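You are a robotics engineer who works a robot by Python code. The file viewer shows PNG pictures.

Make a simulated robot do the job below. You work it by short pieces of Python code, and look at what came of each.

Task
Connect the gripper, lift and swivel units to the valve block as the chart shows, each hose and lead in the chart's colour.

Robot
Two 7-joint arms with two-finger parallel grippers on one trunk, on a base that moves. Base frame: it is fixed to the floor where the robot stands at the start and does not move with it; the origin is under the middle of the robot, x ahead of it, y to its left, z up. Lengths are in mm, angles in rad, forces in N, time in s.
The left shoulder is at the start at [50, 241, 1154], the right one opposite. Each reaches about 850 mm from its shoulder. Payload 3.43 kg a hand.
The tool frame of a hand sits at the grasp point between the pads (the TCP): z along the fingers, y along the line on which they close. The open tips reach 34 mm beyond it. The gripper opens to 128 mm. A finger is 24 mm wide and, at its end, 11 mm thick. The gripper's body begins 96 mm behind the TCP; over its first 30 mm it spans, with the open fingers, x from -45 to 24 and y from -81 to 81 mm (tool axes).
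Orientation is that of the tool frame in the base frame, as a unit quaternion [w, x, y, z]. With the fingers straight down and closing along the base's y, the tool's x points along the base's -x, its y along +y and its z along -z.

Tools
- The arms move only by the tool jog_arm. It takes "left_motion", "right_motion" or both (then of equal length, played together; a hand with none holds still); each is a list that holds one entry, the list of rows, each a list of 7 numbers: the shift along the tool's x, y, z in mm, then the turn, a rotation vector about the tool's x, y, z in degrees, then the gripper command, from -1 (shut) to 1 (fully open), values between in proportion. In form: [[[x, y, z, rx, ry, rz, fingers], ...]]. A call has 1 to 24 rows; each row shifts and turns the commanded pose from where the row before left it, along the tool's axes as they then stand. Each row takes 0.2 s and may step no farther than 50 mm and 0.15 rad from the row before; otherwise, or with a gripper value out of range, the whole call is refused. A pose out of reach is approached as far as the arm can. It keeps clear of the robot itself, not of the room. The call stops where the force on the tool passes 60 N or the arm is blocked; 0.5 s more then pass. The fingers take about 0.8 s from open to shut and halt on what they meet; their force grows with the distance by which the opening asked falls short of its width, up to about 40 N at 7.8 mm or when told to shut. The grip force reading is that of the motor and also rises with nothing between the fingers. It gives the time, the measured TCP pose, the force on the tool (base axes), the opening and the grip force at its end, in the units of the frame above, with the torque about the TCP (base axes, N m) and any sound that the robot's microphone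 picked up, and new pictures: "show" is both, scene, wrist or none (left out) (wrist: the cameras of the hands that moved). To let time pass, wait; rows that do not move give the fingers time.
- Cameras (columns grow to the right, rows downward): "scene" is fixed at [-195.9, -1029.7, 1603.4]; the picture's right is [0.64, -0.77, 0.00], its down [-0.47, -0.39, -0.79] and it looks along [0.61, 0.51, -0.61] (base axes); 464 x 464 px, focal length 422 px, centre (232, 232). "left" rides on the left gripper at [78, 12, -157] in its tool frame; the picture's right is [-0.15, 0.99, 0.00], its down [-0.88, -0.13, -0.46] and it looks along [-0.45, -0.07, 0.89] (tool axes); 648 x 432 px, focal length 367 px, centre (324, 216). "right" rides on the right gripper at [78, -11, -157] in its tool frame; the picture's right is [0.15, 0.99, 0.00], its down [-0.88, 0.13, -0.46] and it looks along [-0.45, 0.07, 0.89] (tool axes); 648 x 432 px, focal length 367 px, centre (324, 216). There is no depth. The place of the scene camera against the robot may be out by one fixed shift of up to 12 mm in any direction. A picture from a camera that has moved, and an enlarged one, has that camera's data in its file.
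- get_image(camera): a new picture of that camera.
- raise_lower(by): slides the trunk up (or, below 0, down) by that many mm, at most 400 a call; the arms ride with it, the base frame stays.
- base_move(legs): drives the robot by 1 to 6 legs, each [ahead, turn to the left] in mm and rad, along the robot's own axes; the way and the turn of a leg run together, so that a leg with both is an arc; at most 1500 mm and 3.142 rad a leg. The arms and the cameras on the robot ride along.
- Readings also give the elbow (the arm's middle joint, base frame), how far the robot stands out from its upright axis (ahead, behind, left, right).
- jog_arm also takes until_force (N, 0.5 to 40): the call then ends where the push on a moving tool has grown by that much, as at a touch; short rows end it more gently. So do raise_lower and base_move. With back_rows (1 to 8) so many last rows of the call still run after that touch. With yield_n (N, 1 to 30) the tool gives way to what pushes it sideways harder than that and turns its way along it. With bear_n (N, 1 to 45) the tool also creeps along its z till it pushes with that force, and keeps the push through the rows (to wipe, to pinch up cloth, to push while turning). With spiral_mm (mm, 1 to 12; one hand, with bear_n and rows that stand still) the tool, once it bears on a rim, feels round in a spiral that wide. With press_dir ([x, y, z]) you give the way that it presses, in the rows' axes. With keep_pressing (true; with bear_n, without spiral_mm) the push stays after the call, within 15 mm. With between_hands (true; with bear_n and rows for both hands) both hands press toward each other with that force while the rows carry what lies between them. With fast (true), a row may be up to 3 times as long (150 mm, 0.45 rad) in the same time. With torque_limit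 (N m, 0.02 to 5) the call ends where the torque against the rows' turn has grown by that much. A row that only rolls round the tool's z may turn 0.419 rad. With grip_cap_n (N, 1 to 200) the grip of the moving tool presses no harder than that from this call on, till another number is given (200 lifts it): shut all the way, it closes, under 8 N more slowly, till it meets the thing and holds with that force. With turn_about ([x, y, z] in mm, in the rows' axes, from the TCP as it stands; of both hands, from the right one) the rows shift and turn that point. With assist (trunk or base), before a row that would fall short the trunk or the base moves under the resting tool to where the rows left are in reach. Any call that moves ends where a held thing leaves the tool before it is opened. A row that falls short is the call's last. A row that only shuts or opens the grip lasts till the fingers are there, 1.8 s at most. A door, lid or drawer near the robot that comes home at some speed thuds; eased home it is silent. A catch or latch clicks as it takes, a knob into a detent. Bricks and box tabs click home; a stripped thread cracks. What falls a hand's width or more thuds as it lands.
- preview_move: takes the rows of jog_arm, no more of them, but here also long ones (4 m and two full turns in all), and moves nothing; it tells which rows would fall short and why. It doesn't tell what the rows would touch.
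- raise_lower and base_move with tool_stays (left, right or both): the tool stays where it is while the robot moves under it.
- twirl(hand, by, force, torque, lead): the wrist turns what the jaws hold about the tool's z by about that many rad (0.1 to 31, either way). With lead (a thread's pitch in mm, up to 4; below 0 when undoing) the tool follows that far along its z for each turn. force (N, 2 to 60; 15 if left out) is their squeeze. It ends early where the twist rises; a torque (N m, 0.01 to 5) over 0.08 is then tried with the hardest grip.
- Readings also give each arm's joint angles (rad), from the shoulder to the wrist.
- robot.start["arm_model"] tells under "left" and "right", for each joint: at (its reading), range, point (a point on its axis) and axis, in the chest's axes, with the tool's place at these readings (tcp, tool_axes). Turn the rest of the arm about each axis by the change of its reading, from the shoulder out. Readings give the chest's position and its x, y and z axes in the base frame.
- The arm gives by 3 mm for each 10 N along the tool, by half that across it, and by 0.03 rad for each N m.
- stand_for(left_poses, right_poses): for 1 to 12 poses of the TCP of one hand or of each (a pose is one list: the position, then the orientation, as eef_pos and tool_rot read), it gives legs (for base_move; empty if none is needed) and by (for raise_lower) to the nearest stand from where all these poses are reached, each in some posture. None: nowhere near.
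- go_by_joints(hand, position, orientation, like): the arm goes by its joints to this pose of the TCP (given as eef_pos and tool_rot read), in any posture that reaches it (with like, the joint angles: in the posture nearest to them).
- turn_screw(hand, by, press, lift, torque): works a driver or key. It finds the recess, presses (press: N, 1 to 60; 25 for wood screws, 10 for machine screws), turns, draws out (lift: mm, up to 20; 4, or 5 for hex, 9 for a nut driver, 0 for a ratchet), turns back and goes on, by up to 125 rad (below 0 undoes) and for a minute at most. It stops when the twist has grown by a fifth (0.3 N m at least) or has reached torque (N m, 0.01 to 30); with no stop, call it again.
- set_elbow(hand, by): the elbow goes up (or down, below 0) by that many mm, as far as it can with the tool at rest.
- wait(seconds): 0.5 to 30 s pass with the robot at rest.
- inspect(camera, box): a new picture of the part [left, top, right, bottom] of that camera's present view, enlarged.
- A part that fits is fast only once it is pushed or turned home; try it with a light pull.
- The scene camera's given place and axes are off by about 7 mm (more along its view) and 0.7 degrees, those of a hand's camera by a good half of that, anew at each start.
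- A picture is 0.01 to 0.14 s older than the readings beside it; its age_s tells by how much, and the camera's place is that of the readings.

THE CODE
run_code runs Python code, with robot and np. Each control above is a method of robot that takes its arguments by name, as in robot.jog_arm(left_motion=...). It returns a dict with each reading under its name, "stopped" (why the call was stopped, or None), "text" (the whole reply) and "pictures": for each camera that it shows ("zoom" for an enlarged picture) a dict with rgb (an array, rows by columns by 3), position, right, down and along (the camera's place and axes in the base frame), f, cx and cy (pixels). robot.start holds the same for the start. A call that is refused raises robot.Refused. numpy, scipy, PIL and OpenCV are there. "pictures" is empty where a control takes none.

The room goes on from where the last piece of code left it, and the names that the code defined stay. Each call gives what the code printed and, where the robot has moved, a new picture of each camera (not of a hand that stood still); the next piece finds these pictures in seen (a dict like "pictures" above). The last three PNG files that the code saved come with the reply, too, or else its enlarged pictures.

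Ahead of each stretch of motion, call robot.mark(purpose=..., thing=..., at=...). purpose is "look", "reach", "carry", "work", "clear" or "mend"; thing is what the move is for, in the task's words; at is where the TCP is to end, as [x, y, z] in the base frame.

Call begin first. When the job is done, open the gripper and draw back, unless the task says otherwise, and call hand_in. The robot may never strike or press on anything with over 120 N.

Request:
begin()

```text
The code runs in /workdir/runs/start0.
time: 0.0
left_eef_pos: [303.9, -15.9, 1247.7]
left_tool_rot: [0.0, 0.001, 1.0, 0.0]
left_force: [-0.5, 0.5, 0.1]
left_moment: [0.05, 0.01, 0.02]
left_finger_gap: 128.0
left_grasp_force: 0.0
left_joint angles: [2.211, 0.094, -1.204, 1.419, -0.935, 2.011, -1.546]
left_elbow: [297.4, 249.4, 1344.5]
right_eef_pos: [282.9, -421.5, 1161.6]
right_tool_rot: [0.0, -0.001, 1.0, 0.0]
right_force: [0.0, 0.4, -0.4]
right_moment: [-0.05, -0.01, 0.05]
right_finger_gap: 128.2
right_grasp_force: 0.1
right_joint angles: [0.323, 1.957, 0.253, 1.92, 2.161, -1.953, 0.452]
right_elbow: [32.0, -524.3, 1274.3]
trunk travel left (down, up): [-325.0, 76.0]
robot x, y, heading: [1.5, -0.3, -0.004]
stands out: [365.0, 280.0, 317.0, 596.0]
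chest position: [-0.1, -0.6, 1153.7]
chest axes: [[1.0, 0.0, 0.0], [0.0, 1.0, 0.0], [0.0, 0.0, 1.0]]
at 0 s; pictures: scene, right, left
```

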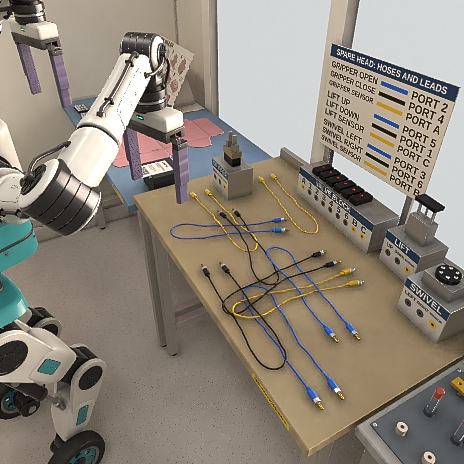

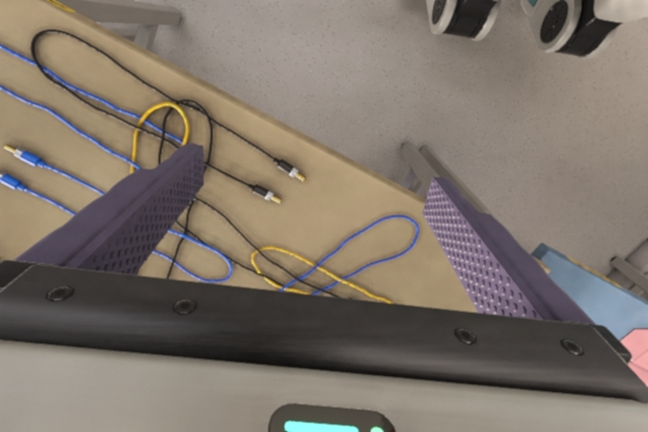

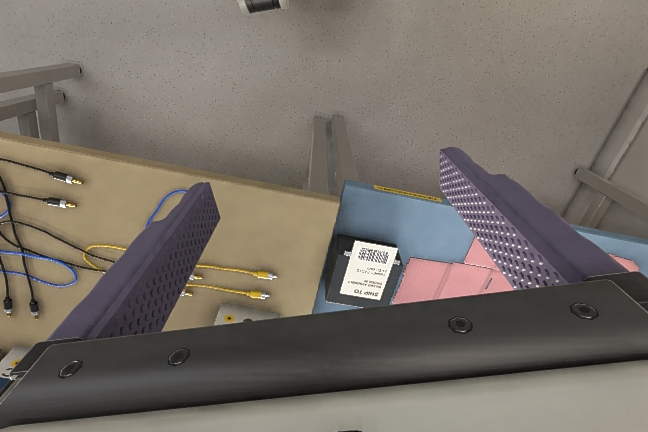

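```python
from PIL import Image
import os
print(robot.start.keys())
print(robot.start['arm_model'])
for k,v in robot.start['pictures'].items():
    print(k,{a:b for a,b in v.items() if a!='rgb'})
r1=robot.inspect(camera='scene',box=[310,40,464,194])
r2=robot.inspect(camera='scene',box=[290,150,400,260])
r3=robot.inspect(camera='scene',box=[364,210,464,345])
print(r1['text'])
print({a:b for a,b in r1['pictures']['zoom'].items() if a!='rgb'}, r1['pictures']['zoom']['rgb'].shape)
```

```text
dict_keys(['stopped', 'text', 'time', 'left_eef_pos', 'left_tool_rot', 'left_force', 'left_moment', 'left_finger_gap', 'left_grasp_force', 'left_joint angles', 'left_elbow', 'right_eef_pos', 'right_tool_rot', 'right_force', 'right_moment', 'right_finger_gap', 'right_grasp_force', 'right_joint angles', 'right_elbow', 'trunk travel left (down, up)', 'robot x, y, heading', 'stands out', 'chest position', 'chest axes', 'pictures', 'arm_model'])
{'left': {'at': [2.21098, 0.09338, -1.20428, 1.41825, -0.93637, 2.00992, -1.54706], 'range': [[-1.15192, 2.96706], [-0.40143, 2.56563], [-2.56563, 2.56563], [0.03491, 2.51327], [-2.86234, 2.86234], [-2.00713, 2.00713], [-3.00197, 3.00197]], 'point': [[50.0, 176.8, 0.0], [50.0, 241.2, 0.0], [124.3, 249.8, 55.3], [294.7, 251.5, 191.2], [308.8, 169.3, 242.8], [304.5, -15.2, 329.6], [304.5, -15.3, 274.6]], 'axis': [[0.0, -1.0, 0.0], [-0.5973, 0.0, 0.802], [-0.7985, -0.0933, -0.5947], [0.5845, -0.3567, -0.7288], [0.0211, 0.9046, -0.4258], [0.9997, -0.0234, -0.0001], [0.0001, 0.0007, 1.0]], 'slides': [False, False, False, False, False, False, False], 'tcp': [304.5, -15.4, 93.6], 'tool_axes': [[-1.0, -0.0003, 0.0001], [-0.0003, 1.0, -0.0007], [-0.0001, -0.0007, -1.0]]}, 'right': {'at': [0.32289, 1.95686, 0.25307, 1.92073, 2.16124, -1.95267, 0.45187], 'range':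 [[-1.15192, 2.96706], [-0.40143, 2.56563], [-2.56563, 2.56563], [0.03491, 2.51327], [-2.86234, 2.86234], [-2.00713, 2.00713], [-3.00197, 3.00197]], 'point': [[50.0, -176.7, 0.0], [50.0, -241.1, 0.0], [38.9, -327.3, 33.2], [29.8, -526.4, 121.3], [113.5, -504.2, 167.4], [283.7, -421.4, 243.4], [283.7, -421.3, 188.4]], 'axis': [[0.0, -1.0, 0.0], [-0.9483, 0.0, -0.3173], [-0.1195, -0.9264, 0.3571], [-0.522, 0.3646, 0.7711], [0.8343, 0.4061, 0.3728], [0.4378, -0.8991, -0.0005], [0.0, 0.0005, -1.0]], 'slides': [False, False, False, False, False, False, False], 'tcp': [283.7, -421.3, 7.4], 'tool_axes': [[-1.0, -0.0014, 0.0], [-0.0014, 1.0, 0.0005], [0.0, 0.0005, -1.0]]}}
scene {'position': array([ -195.9, -1029.7,  1603.4]), 'right': array([ 0.6378, -0.7702,  0.    ]), 'down': array([-0.469 , -0.3884, -0.7932]), 'along': array([ 0.611 ,  0.5059, -0.609 ]), 'f': 422.2, 'cx': 232.0, 'cy': 232.0, 'age_s': 0.063}
right {'position': array([ 206.3, -431.7, 1317.3]), 'right': array([-0.1488,  0.9889,  0.    ]), 'down': array([0.8809, 0.1325, 0.4546]), 'along': array([ 0.4495,  0.0676, -0.8907]), 'f': 366.8, 'cx': 324.0, 'cy': 216.0, 'age_s': 0.018}
left {'position': array([ 226. ,   -4.4, 1405. ]), 'right': array([0.1455, 0.9894, 0.0013]), 'down': array([ 0.8807, -0.1302,  0.4554]), 'along': array([ 0.4507, -0.0651, -0.8903]), 'f': 366.8, 'cx': 324.0, 'cy': 216.0, 'age_s': 0.019}
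3.01 times; it has an f, cx and cy of its own
{'position': array([ -195.9, -1029.7,  1603.4]), 'right': array([ 0.6378, -0.7702,  0.    ]), 'down': array([-0.469 , -0.3884, -0.7932]), 'along': array([ 0.611 ,  0.5059, -0.609 ]), 'f': 1272.2, 'cx': -235.0, 'cy': 578.5, 'age_s': 0.063} (464, 464, 3)
at 0 s; pictures: 002_zoom.png, 003_zoom.png, 004_zoom.png
```

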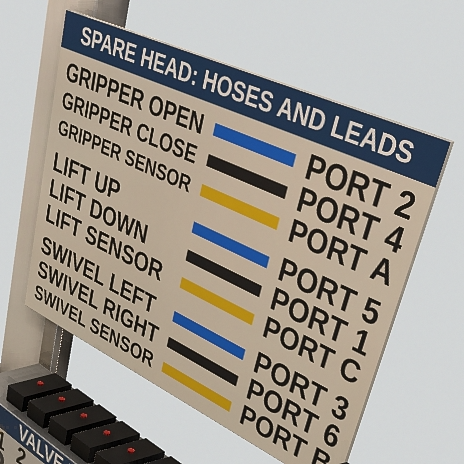

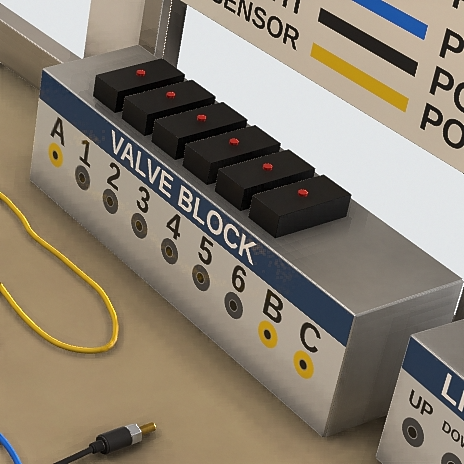

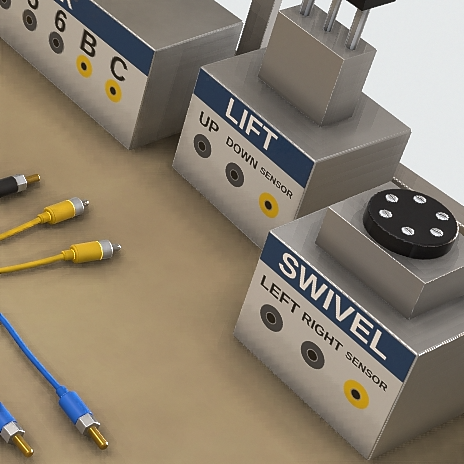

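```python
r1=robot.inspect(camera='scene',box=[160,130,320,290])
r2=robot.inspect(camera='scene',box=[190,230,380,420])
r3=robot.inspect(camera='scene',box=[195,125,275,205])
```

```text
at 0 s; pictures: 005_zoom.png, 006_zoom.png, 007_zoom.png
```

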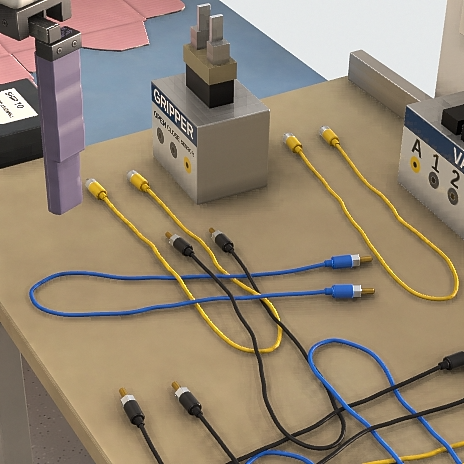

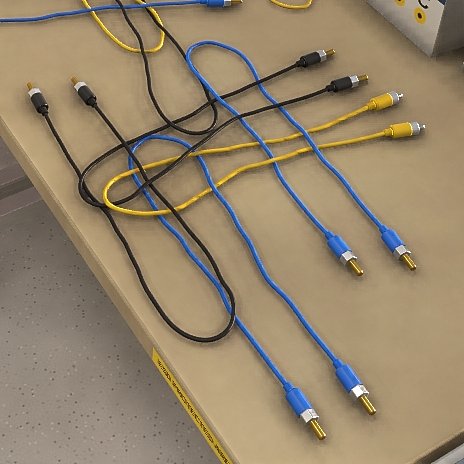

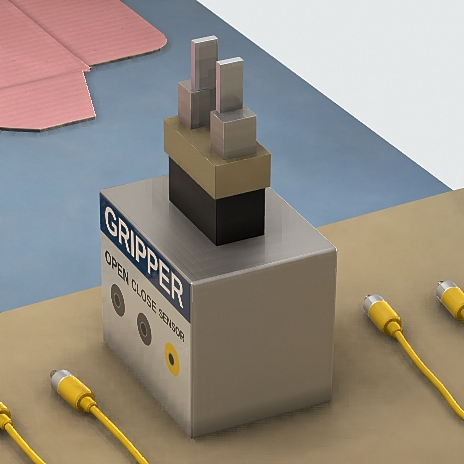

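```python
import cv2
from scipy.spatial.transform import Rotation as Rot
from scipy.optimize import least_squares
np.set_printoptions(precision=2,suppress=True,linewidth=160)
def ray(c,u,v):
    d=np.array(c['along'])+np.array(c['right'])*(u-c['cx'])/c['f']+np.array(c['down'])*(v-c['cy'])/c['f']
    return np.array(c['position'],float),d/np.linalg.norm(d)
def proj(c,P):
    d=np.asarray(P,float)-np.array(c['position'])
    z=d@np.array(c['along'])
    return np.stack([c['cx']+c['f']*(d@np.array(c['right']))/z,c['cy']+c['f']*(d@np.array(c['down']))/z],-1)
def onz(c,u,v,z):
    o,d=ray(c,u,v); return o+d*(z-o[2])/d[2]
def tri(obs):
    A=np.zeros((3,3));b=np.zeros(3)
    for c,u,v in obs:
        o,d=ray(c,u,v);M=np.eye(3)-np.outer(d,d);A+=M;b+=M@o
    P=np.linalg.solve(A,b)
    return P,[float(np.linalg.norm(np.cross(P-ray(c,u,v)[0],ray(c,u,v)[1]))) for c,u,v in obs]
def mosaic(cam,base,box,k=4,tile=None):
    # sharp picture of box at k times
    W=int((box[2]-box[0])*k);H=int((box[3]-box[1])*k)
    out=np.zeros((H,W,3),np.uint8)
    fw,fh=base['rgb'].shape[1],base['rgb'].shape[0]
    tw,th=int(fw/k),int(fh/k)
    c=None
    for y in range(box[1],box[3],th-2):
        for x in range(box[0],box[2],tw-2):
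            x0=min(x,fw-tw);y0=min(y,fh-th)
            z=robot.inspect(camera=cam,box=[x0,y0,x0+tw,y0+th])['pictures']['zoom']
            if c is None:
                c={a:z[a] for a in ['position','right','down','along']}
                c.update(f=base['f']*k,cx=(base['cx']-box[0])*k,cy=(base['cy']-box[1])*k)
            s=c['f']/z['f']
            M=np.array([[s,0,c['cx']-s*z['cx']+0.5*(s-1)],[0,s,c['cy']-s*z['cy']+0.5*(s-1)]])
            w=cv2.warpAffine(z['rgb'],M,(W,H),flags=cv2.INTER_LINEAR)
            m=cv2.warpAffine(np.full(z['rgb'].shape[:2],255,np.uint8),M,(W,H),flags=cv2.INTER_LINEAR)==255
            out[m]=w[m]
    c['rgb']=out
    return c
def save(a,name): Image.fromarray(a).save(name)
S0=robot.start['pictures']['scene'];L0=robot.start['pictures']['left'];R0=robot.start['pictures']['right']
SM=mosaic('scene',S0,[120,110,464,464],k=5)
RM=mosaic('right',R0,[0,0,450,324],k=3)
LM=mosaic('left',L0,[0,100,400,400],k=3)
save(SM['rgb'],'SM.png');save(RM['rgb'],'RM.png');save(LM['rgb'],'LM.png')
print(SM['rgb'].shape,RM['rgb'].shape,LM['rgb'].shape)
```

```text
(1770, 1720, 3) (972, 1350, 3) (900, 1200, 3)
at 0 s; pictures: SM.png, RM.png, LM.png
```

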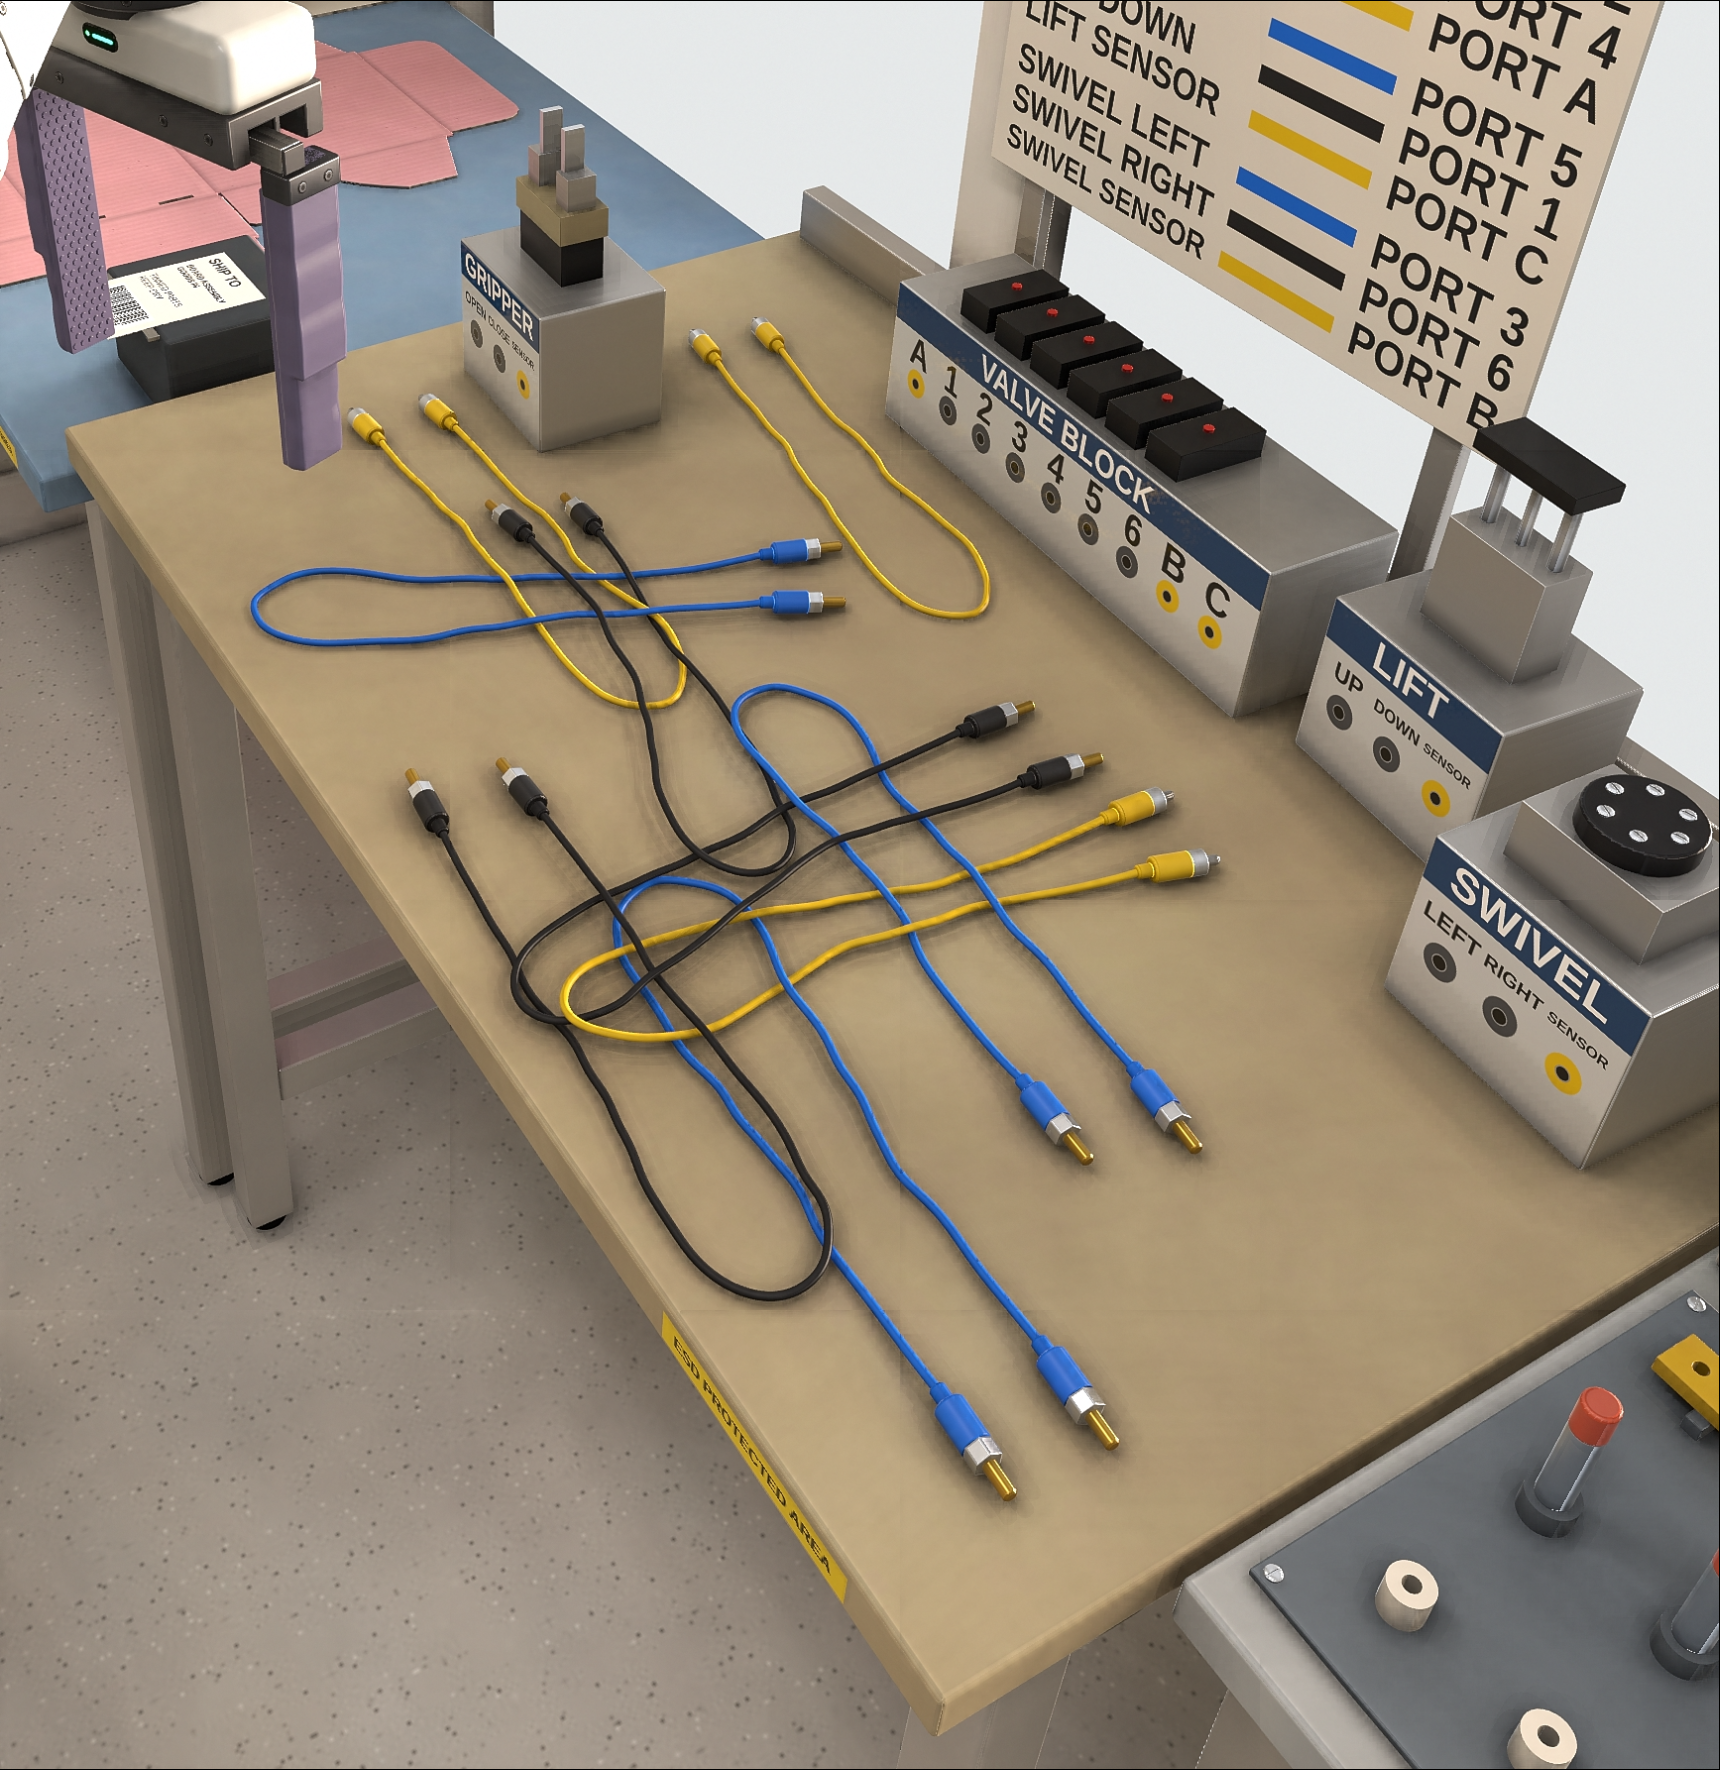

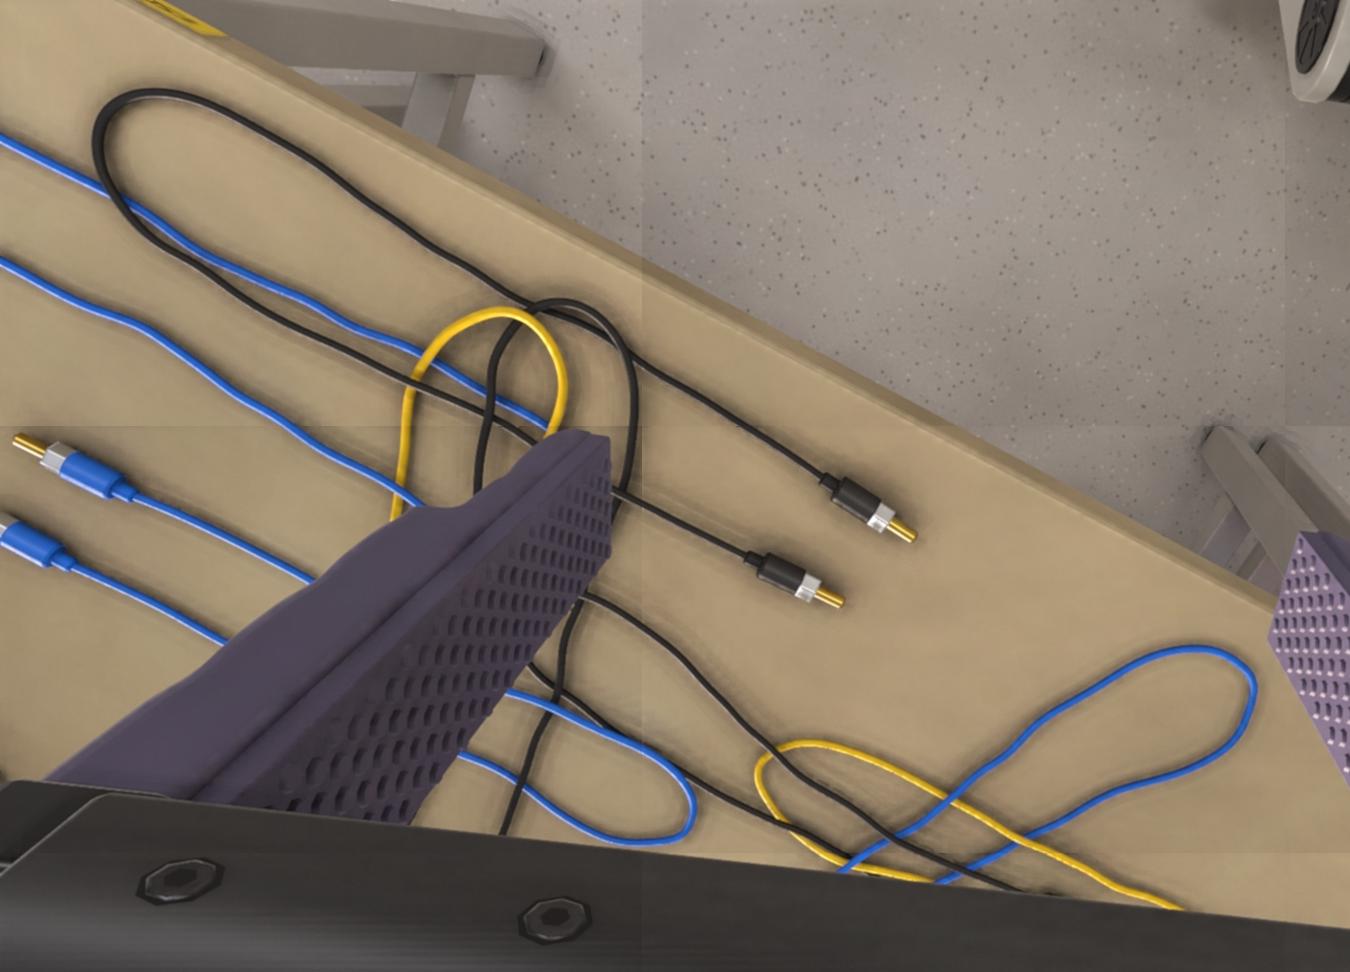

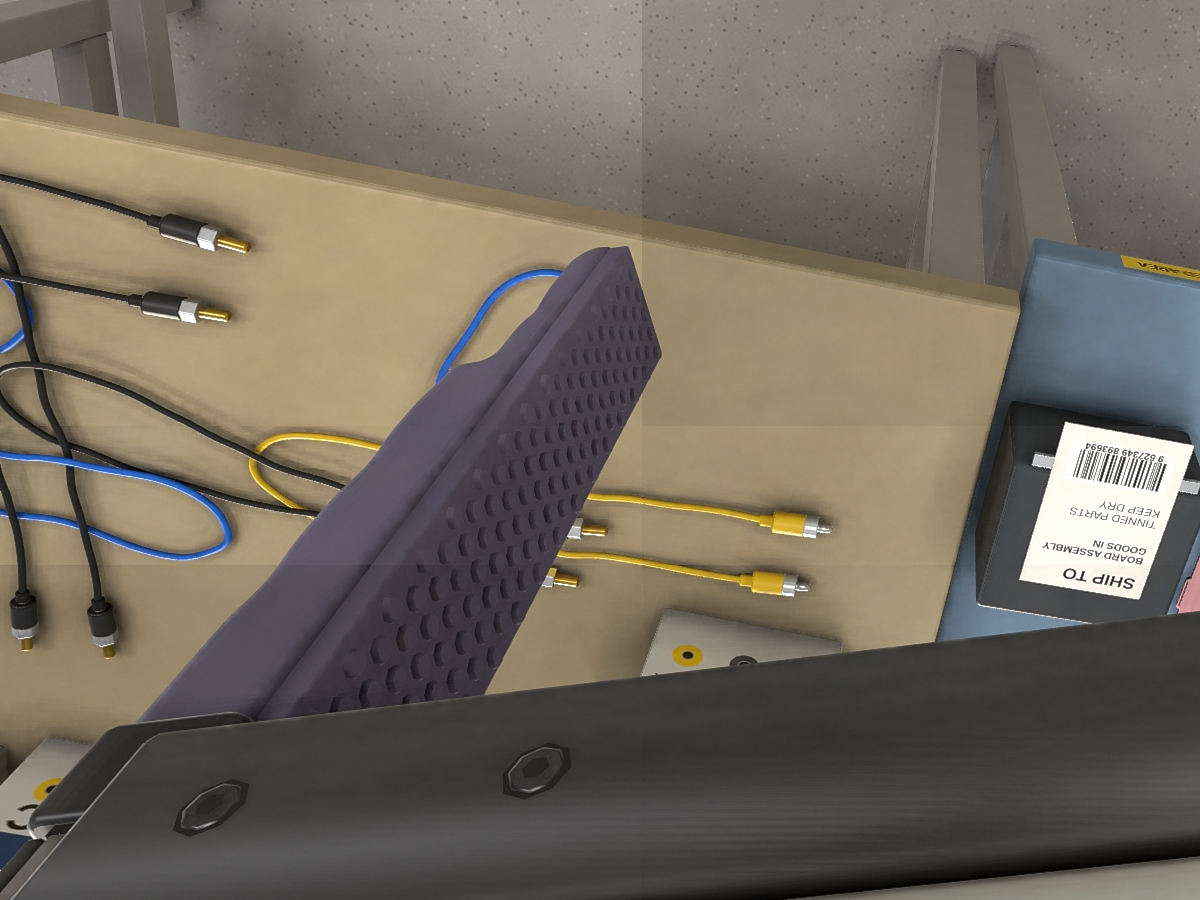

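```python
pts={'k1a':[(SM,410,770),(RM,915,538),(LM,249,247)],
'k1b':[(SM,501,761),(RM,843,603),(LM,230,317)],
'b_a':[(SM,1089,1159),(RM,14,439)],
'k2a':[(SM,1034,705),(LM,109,656)],
'k2b':[(SM,1102,758),(LM,27,649)],
'k3a':[(SM,488,502),(LM,607,530)],
'k3b':[(SM,563,495),(LM,578,581)],
'corner':[(SM,68,428),(LM,1018,292)],
'gsens':[(SM,522,384),(LM,687,655)],
}
for k,o in pts.items():
    P,e=tri(o);print(k,P,np.round(e,1))
print(tri([(RM,915,538),(LM,249,247)]),tri([(RM,843,603),(LM,230,317)]))
```

```text
k1a [ 394.92 -429.74  846.12] [7.4 2.7 5.1]
k1b [ 433.89 -460.24  843.53] [7.2 2.8 4.4]
b_a [ 408.47 -831.49  841.5 ] [1.6 1.6]
k2a [ 663.17 -657.58  840.91] [5.3 5.3]
k2b [ 648.32 -708.1   841.02] [4.6 4.6]
k3a [ 613.03 -294.41  843.09] [8. 8.]
k3b [ 650.05 -325.4   842.28] [7.9 7.9]
corner [495.17 -19.47 841.34] [14.3 14.3]
gsens [ 692.35 -255.91  876.68] [8.2 8.2]
(array([ 392.95, -429.97,  840.98]), [1.1056062437029688, 1.1056062437031249]) (array([ 431.48, -459.77,  840.43]), [0.7401289654801216, 0.7401289654800568])
at 0 s; pictures: none, as the robot has not moved
```

```python
def topview(c,z,xr=(250,1050),yr=(-1150,50),s=1.4,grid=100):
    xs=xr[1]-np.arange(int((xr[1]-xr[0])*s))/s; ys=yr[1]-np.arange(int((yr[1]-yr[0])*s))/s
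    X,Y=np.meshgrid(xs,ys,indexing='ij')
    uv=proj(c,np.stack([X,Y,np.full_like(X,z)],-1)).astype(np.float32)
    im=cv2.remap(c['rgb'],uv[...,0],uv[...,1],cv2.INTER_LINEAR)
    if grid:
        for x in range(int(np.ceil(xr[0]/grid))*grid,int(xr[1]),grid):
            r=int((xr[1]-x)*s);cv2.line(im,(0,r),(im.shape[1],r),(255,255,255),1);cv2.putText(im,str(x),(2,r-2),0,0.5,(255,0,0),1)
        for y in range(int(np.ceil(yr[0]/grid))*grid,int(yr[1]),grid):
            r=int((yr[1]-y)*s);cv2.line(im,(r,0),(r,im.shape[0]),(255,255,255),1);cv2.putText(im,str(y),(r+2,14),0,0.5,(255,0,0),1)
    return im
save(topview(SM,840,xr=(150,1050),yr=(-1250,50),s=1.3),'top.png')
```

```text
at 0 s; pictures: top.png
```

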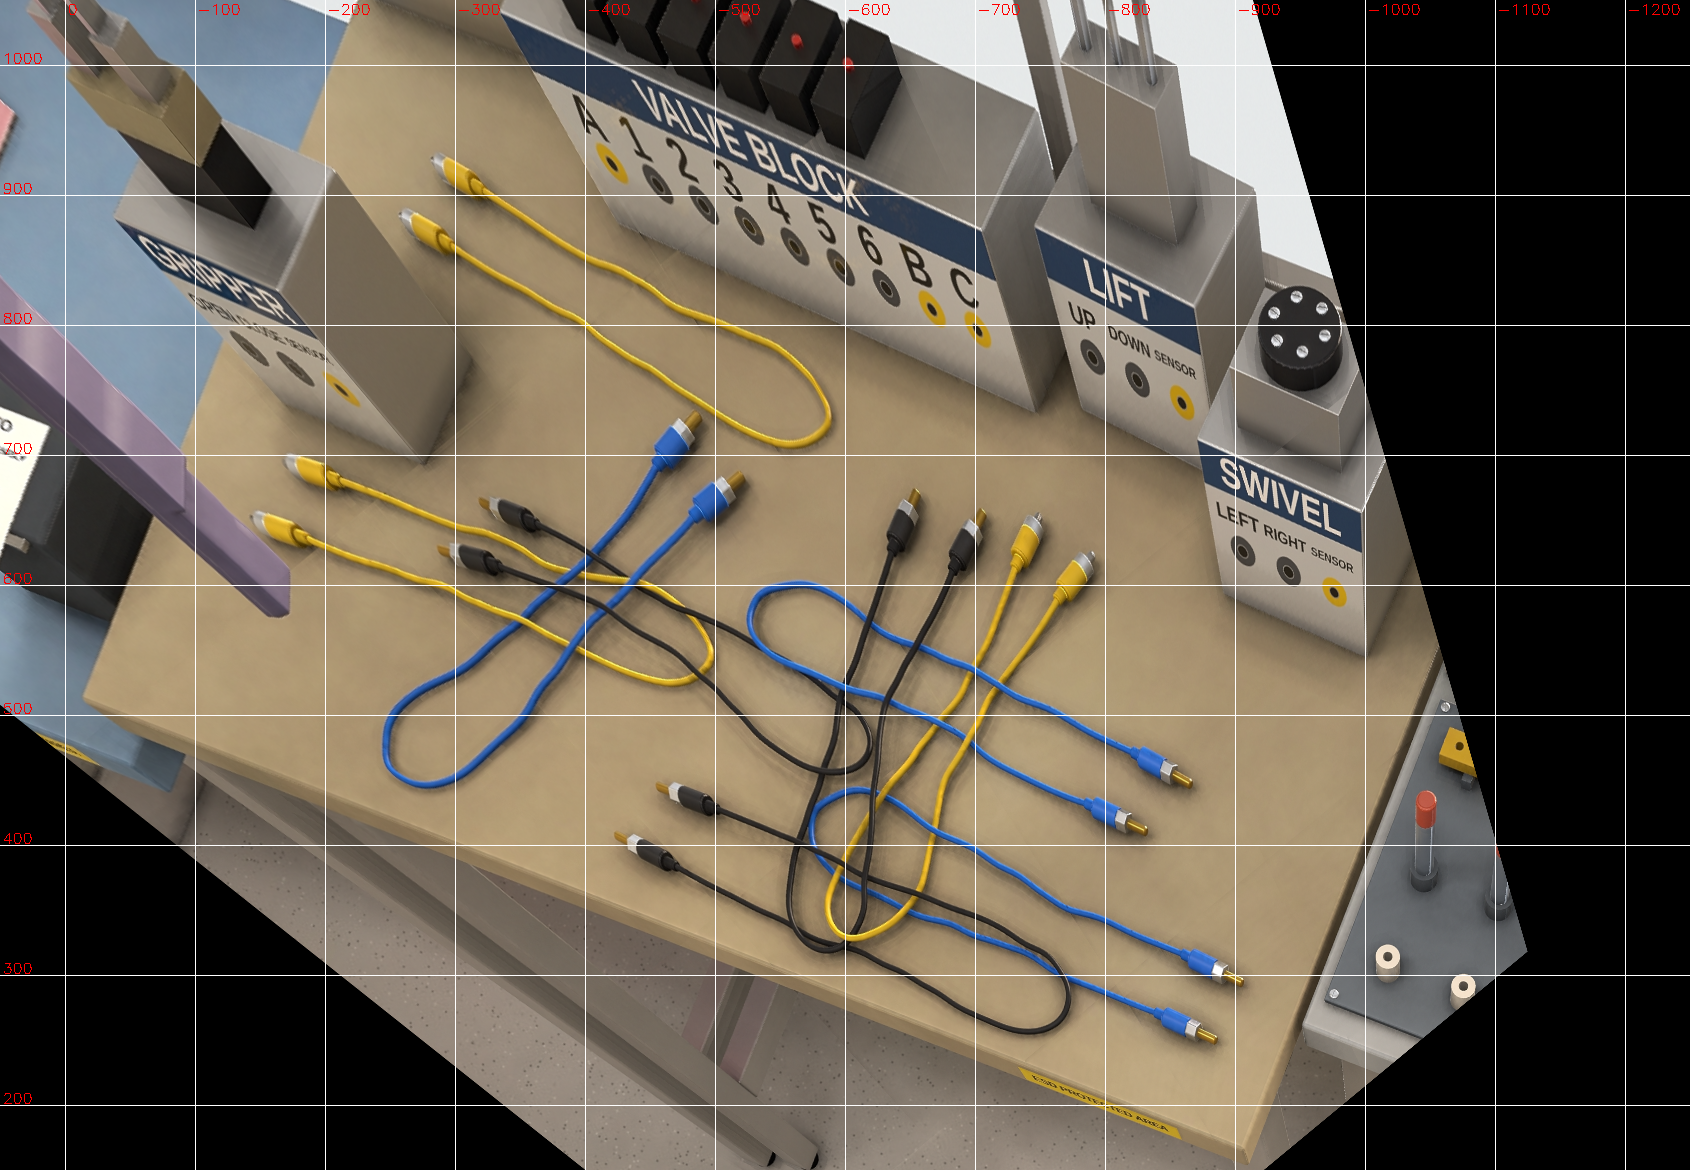

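```python
def crop(c,box,k=2,name=None,marks=None):
    im=c['rgb'][box[1]:box[3],box[0]:box[2]]
    im=cv2.resize(im,None,fx=k,fy=k,interpolation=cv2.INTER_CUBIC)
    if marks is not None:
        for u,v in marks:
            cv2.drawMarker(im,(int(round((u-box[0]+.5)*k-.5)),int(round((v-box[1]+.5)*k-.5))),(255,0,0),cv2.MARKER_CROSS,12,1)
    if name: save(im,name)
    return im
crop(SM,[480,660,1080,1100],2.5,'c1.png');crop(SM,[440,470,800,750],3,'c2.png')
zt=833
for n,(u,v) in dict(tl=(68,428),tr=(943,1698),bl=(800,232),g_r=(540,450),g_l=(465,366),g_rb=(662,420),v_l=(886,416),v_r=(1233,715),v_rb=(1310,690),l_l=(1297,743),s_l=(1387,981),s_r=(1582,1168)).items():
    print(n,onz(SM,u,v,zt))
```

```text
tl [520.59  -5.25 833.  ]
tr [ 171.2  -904.06  833.  ]
bl [1070.3  -224.79  833.  ]
g_r [ 703.1  -268.07  833.  ]
g_l [ 752.   -157.83  833.  ]
g_rb [ 784.32 -307.97  833.  ]
v_l [ 885.6  -422.34  833.  ]
v_r [ 743.86 -743.33  833.  ]
v_rb [ 792.42 -767.45  833.  ]
l_l [ 744.19 -781.23  833.  ]
s_l [ 605.42 -889.8   833.  ]
s_r [  552.99 -1001.13   833.  ]
at 0 s; pictures: c1.png, c2.png
```

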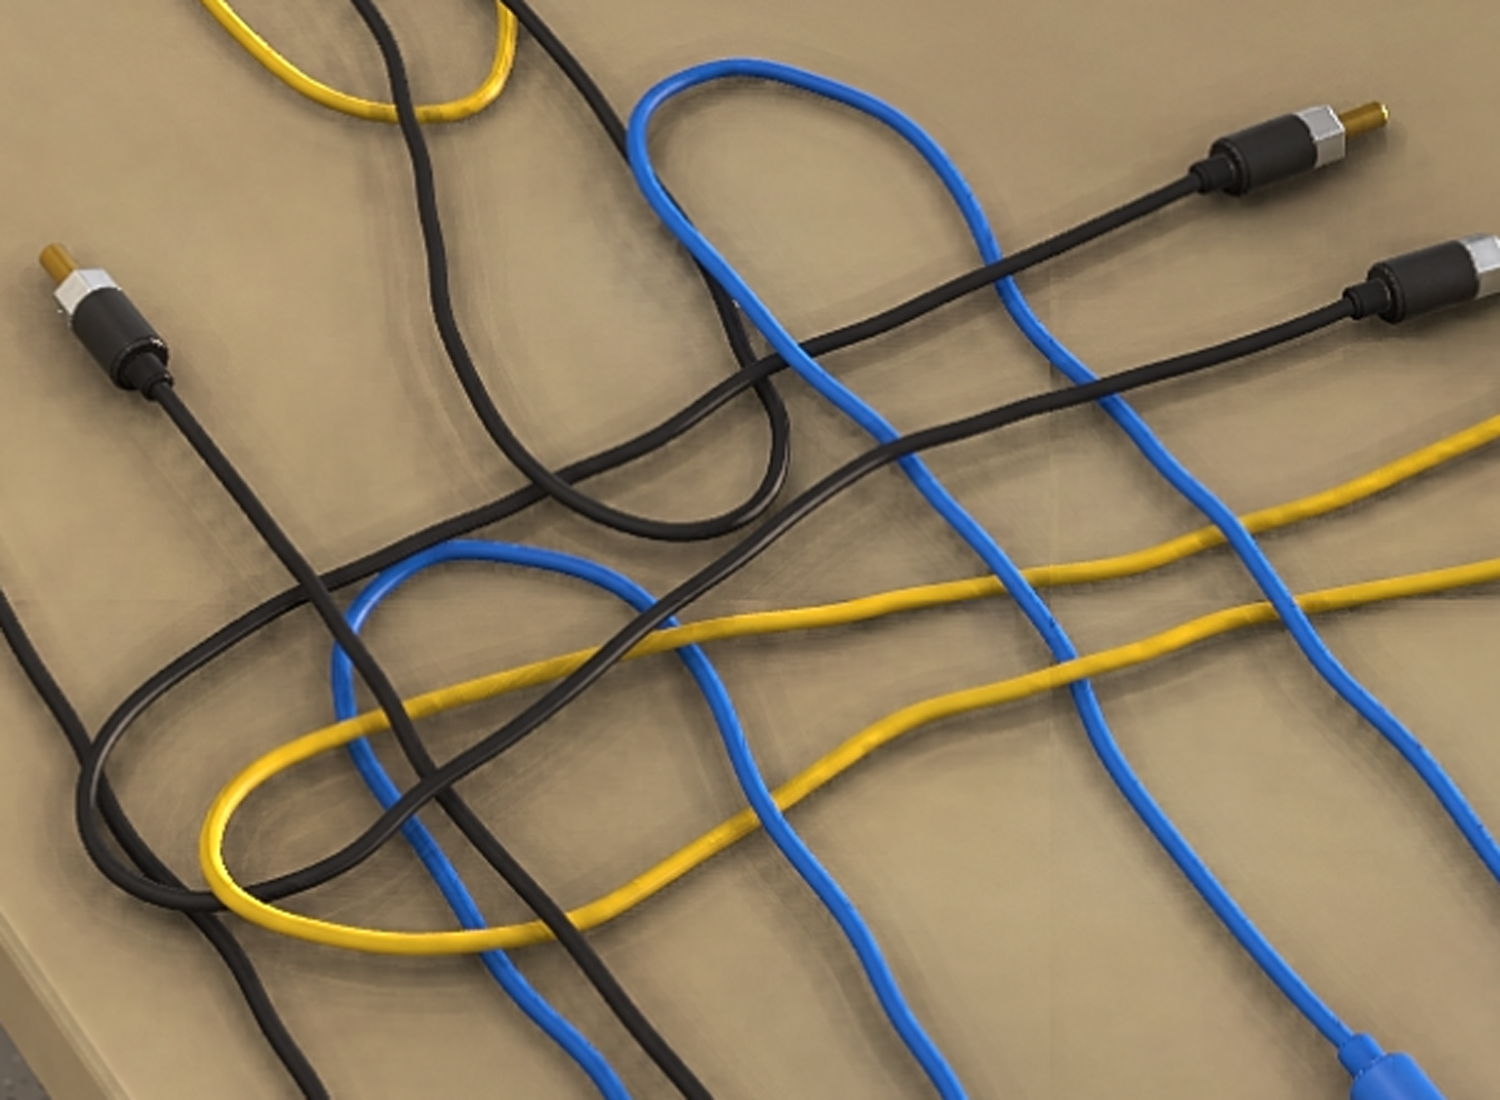

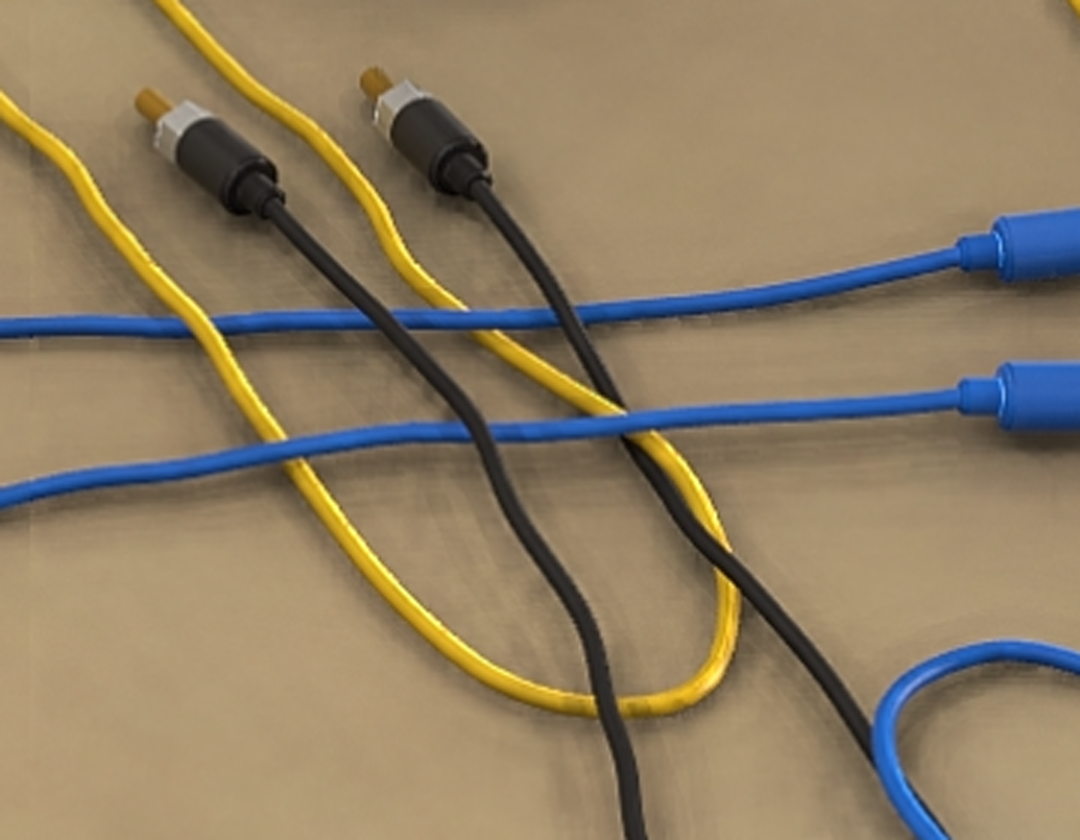

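```python
phi=np.radians(-21.5);U=np.array([np.cos(phi),np.sin(phi),0]);V=np.array([-np.sin(phi),np.cos(phi),0]);Z=np.array([0,0,1.])
O=np.array([346,-455,833.])
def tb(P): d=np.asarray(P)-O; return np.stack([d@U,d@V,d@Z],-1)
def bt(p): p=np.asarray(p,float); return O+p[...,:1]*U+p[...,1:2]*V+p[...,2:3]*Z
def onplane(c,u,v,P0,n):
    o,d=ray(c,u,v);return o+d*((np.asarray(P0)-o)@n)/(d@n)
def face(a,b):
    A=onz(SM,*a,zt);B=onz(SM,*b,zt);t=(A-B)/np.linalg.norm(A-B);n=np.cross(t,Z);return A,n
fG=face((465,366),(540,450));fV=face((886,416),(1233,715));fS=face((1387,981),(1582,1168));fL=(onz(SM,1297,743,zt),fV[1])
px0={'G_open':(fG,476,333),'G_close':(fG,499,358),'G_sens':(fG,522,384),
'A':(fV,916,383),'1':(fV,948,410),'2':(fV,981,439),'3':(fV,1015,467),'4':(fV,1051,498),'5':(fV,1088,529),'6':(fV,1126,562),'B':(fV,1167,596),'C':(fV,1209,632),
'L_up':(fL,1339,712),'L_down':(fL,1386,754),'L_sens':(fL,1436,798),'S_left':(fS,1439,962),'S_right':(fS,1499,1016),'S_sens':(fS,1563,1073)}
port0={}
for k,(f,u,v) in px0.items():
    port0[k]=onplane(SM,u,v,*f);print(k,port0[k],tb(port0[k]))
for n,(f,u,v) in dict(Gtl=(fG,461,241),Gtr=(fG,538,314),Vtl=(fV,899,283),Vtr=(fV,1269,574),Ltl=(fL,1338,597),Ltr=(fL,1505,736),Stl=(fS,1437,836),Str=(fS,1651,1019)).items():
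    print(n,tb(onplane(SM,u,v,*f)))
for n,(f,off,u,v) in dict(Gtop=(fG,45,573,128),Gjaw=(fG,28,560,218),Vvalve=(fV,12,1183,458),Ltop=(fL,30,1577,497),Stop=(fS,45,1644,812),chart=(fV,110,992,156)).items():
    print(n,tb(onplane(SM,u,v,f[0]+f[1]*off,f[1])))
cab0={
'Y1':[(696,333),(718,364),(786,437),(800,475),(845,545),(900,595),(955,616),(985,595),(980,555),(945,518),(890,478),(866,445),(783,350),(758,320)],
'Y2':[(354,411),(384,443),(455,520),(478,560),(540,630),(590,690),(645,707),(680,690),(680,645),(630,597),(575,555),(545,515),(457,428),(425,397)],
'B1':[(842,546),(760,553),(660,575),(560,578),(430,579),(330,570),(275,582),(252,607),(280,635),(350,643),(450,633),(580,614),(760,602),(846,601)],
'K3':[(488,502),(533,540),(590,600),(635,680),(652,750),(660,810),(695,860),(750,874),(787,855),(788,815),(735,725),(670,640),(602,533),(563,495)],
'K2':[(1034,705),(958,733),(870,770),(790,803),(700,852),(610,893),(540,935),(515,975),(535,1015),(580,1020),(640,985),(720,925),(830,845),(920,815),(1018,782),(1102,758)],
'Y3':[(1173,795),(1100,820),(975,868),(880,893),(750,915),(640,944),(580,970),(566,1005),(610,1033),(690,1034),(780,990),(845,945),(1000,901),(1137,872),(1220,858)],
'B2':[(1089,1159),(1020,1077),(940,995),(905,920),(840,842),(770,775),(735,720),(770,687),(840,710),(875,765),(915,815),(975,875),(1015,930),(1080,1000),(1133,1068),(1197,1150)],
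'B3':[(1010,1496),(935,1385),(820,1237),(780,1170),(720,1095),(675,1040),(620,960),(625,905),(675,881),(740,905),(785,985),(850,1080),(895,1170),(950,1225),(1038,1338),(1113,1445)],
'K1':[(410,770),(445,838),(510,955),(575,1045),(620,1125),(660,1220),(715,1280),(780,1297),(825,1260),(815,1195),(770,1105),(700,1020),(620,915),(546,818),(501,761)]}
for k,p in cab0.items():
    P=np.array([onz(SM,u,v,840) for u,v in p]);T=tb(P)
    print(k,'len',np.linalg.norm(np.diff(P,axis=0),axis=1).sum().round(),'ends',T[0],np.degrees(np.arctan2(*(T[0]-T[1])[1::-1])).round(),T[-1],np.degrees(np.arctan2(*(T[-1]-T[-2])[1::-1])).round(), 'pluglen',np.linalg.norm(T[0]-T[1]).round())
def topT(c,z=840,ur=(-60,560),vr=(-540,540),s=1.5,grid=100):
    us=ur[1]-np.arange(int((ur[1]-ur[0])*s))/s; vs=vr[1]-np.arange(int((vr[1]-vr[0])*s))/s
    X,Y=np.meshgrid(us,vs,indexing='ij')
    uv=proj(c,bt(np.stack([X,Y,np.full_like(X,z-O[2])],-1))).astype(np.float32)
    im=cv2.remap(c['rgb'],uv[...,0],uv[...,1],cv2.INTER_LINEAR)
    if grid:
        ov=im.copy()
        for x in range(int(np.ceil(ur[0]/grid))*grid,int(ur[1]),grid):
            r=int((ur[1]-x)*s);cv2.line(ov,(0,r),(im.shape[1],r),(255,255,255),1);cv2.putText(im,str(x),(2,r-2),0,0.5,(255,0,0),1);cv2.putText(ov,str(x),(2,r-2),0,0.5,(255,0,0),1)
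        for y in range(int(np.ceil(vr[0]/grid))*grid,int(vr[1]),grid):
            r=int((vr[1]-y)*s);cv2.line(ov,(r,0),(r,im.shape[0]),(255,255,255),1);cv2.putText(im,str(y),(r+2,14),0,0.5,(255,0,0),1);cv2.putText(ov,str(y),(r+2,14),0,0.5,(255,0,0),1)
        im=cv2.addWeighted(im,.6,ov,.4,0)
    return im
save(topT(SM),'top.png')
```

```text
G_open [ 743.58 -176.82  870.42] [267.96 404.54  37.42]
G_close [ 728.49 -210.84  870.35] [266.39 367.36  37.35]
G_sens [ 713.94 -243.62  869.51] [264.87 331.52  36.51]
A [ 874.1  -448.39  874.7 ] [488.93 199.7   41.7 ]
1 [ 859.31 -481.87  874.33] [487.45 163.13  41.33]
2 [ 844.56 -515.28  873.18] [485.96 126.64  40.18]
3 [ 830.03 -548.18  873.28] [484.51  90.7   40.28]
4 [ 815.16 -581.86  872.51] [483.01  53.91  39.51]
5 [ 800.52 -615.01  872.29] [481.54  17.7   39.29]
6 [ 786.01 -647.89  871.35] [480.08 -18.21  38.35]
B [ 771.08 -681.7   871.36] [478.59 -55.13  38.36]
C [ 756.35 -715.05  870.67] [477.11 -91.57  37.67]
L_up [ 735.83 -800.17  871.18] [ 489.21 -178.28   38.18]
L_down [ 721.52 -832.57  869.18] [ 487.77 -213.67   36.18]
L_sens [ 707.   -865.45  867.52] [ 486.31 -249.58   34.52]
S_left [ 595.77 -910.28  868.35] [ 399.25 -332.06   35.35]
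S_right [ 579.77 -944.27  869.14] [ 396.82 -369.55   36.14]
S_sens [ 563.69 -978.42  870.22] [ 394.37 -407.21   37.22]
Gtl [268.84 425.36  97.99]
Gtr [263.81 306.37 102.13]
Vtl [490.16 230.01 101.1 ]
Vtr [ 475.85 -122.53   98.8 ]
Ltl [ 490.05 -157.51  101.4 ]
Ltr [ 485.32 -274.08   95.56]
Stl [ 400.73 -309.26   96.95]
Str [ 392.76 -432.09   98.18]
Gtop [310.49 345.15 203.08]
Gjaw [292.83 330.04 151.79]
Vvalve [491.46 -33.76 116.62]
Ltop [ 516.35 -249.2   211.3 ]
Stop [ 441.77 -371.72  144.47]
chart [602.46 284.46 142.39]
Y1 len 750.0 ends [429.24 375.68   7.  ] 78.0 [478.33 369.87   7.  ] 80.0 pluglen 45.0
Y2 len 753.0 ends [171.33 398.46   7.  ] 91.0 [221.27 391.38   7.  ] 92.0 pluglen 46.0
B1 len 753.0 ends [370.67 110.14   7.  ] -21.0 [340.44  62.69   7.  ] -28.0 pluglen 52.0
K3 len 756.0 ends [201.   258.34   7.  ] 96.0 [246.59 242.19   7.  ] 91.0 pluglen 51.0
K2 len 752.0 ends [377.2  -67.59   7.  ] -1.0 [ 381.03 -120.78    7.  ] -7.0 pluglen 52.0
Y3 len 737.0 ends [ 394.54 -162.12    7.  ] -5.0 [ 383.   -210.36    7.  ] -16.0 pluglen 47.0
B2 len 740.0 ends [ 199.01 -326.05    7.  ] -93.0 [ 244.36 -345.44    7.  ] -97.0 pluglen 52.0
B3 len 739.0 ends [  68.19 -435.15    7.  ] -94.0 [ 116.93 -437.79    7.  ] -95.0 pluglen 52.0
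K1 len 761.0 ends [47.07 52.22  7.  ] 83.0 [93.52 34.95  7.  ] 90.0 pluglen 57.0
at 0 s; pictures: top.png
```

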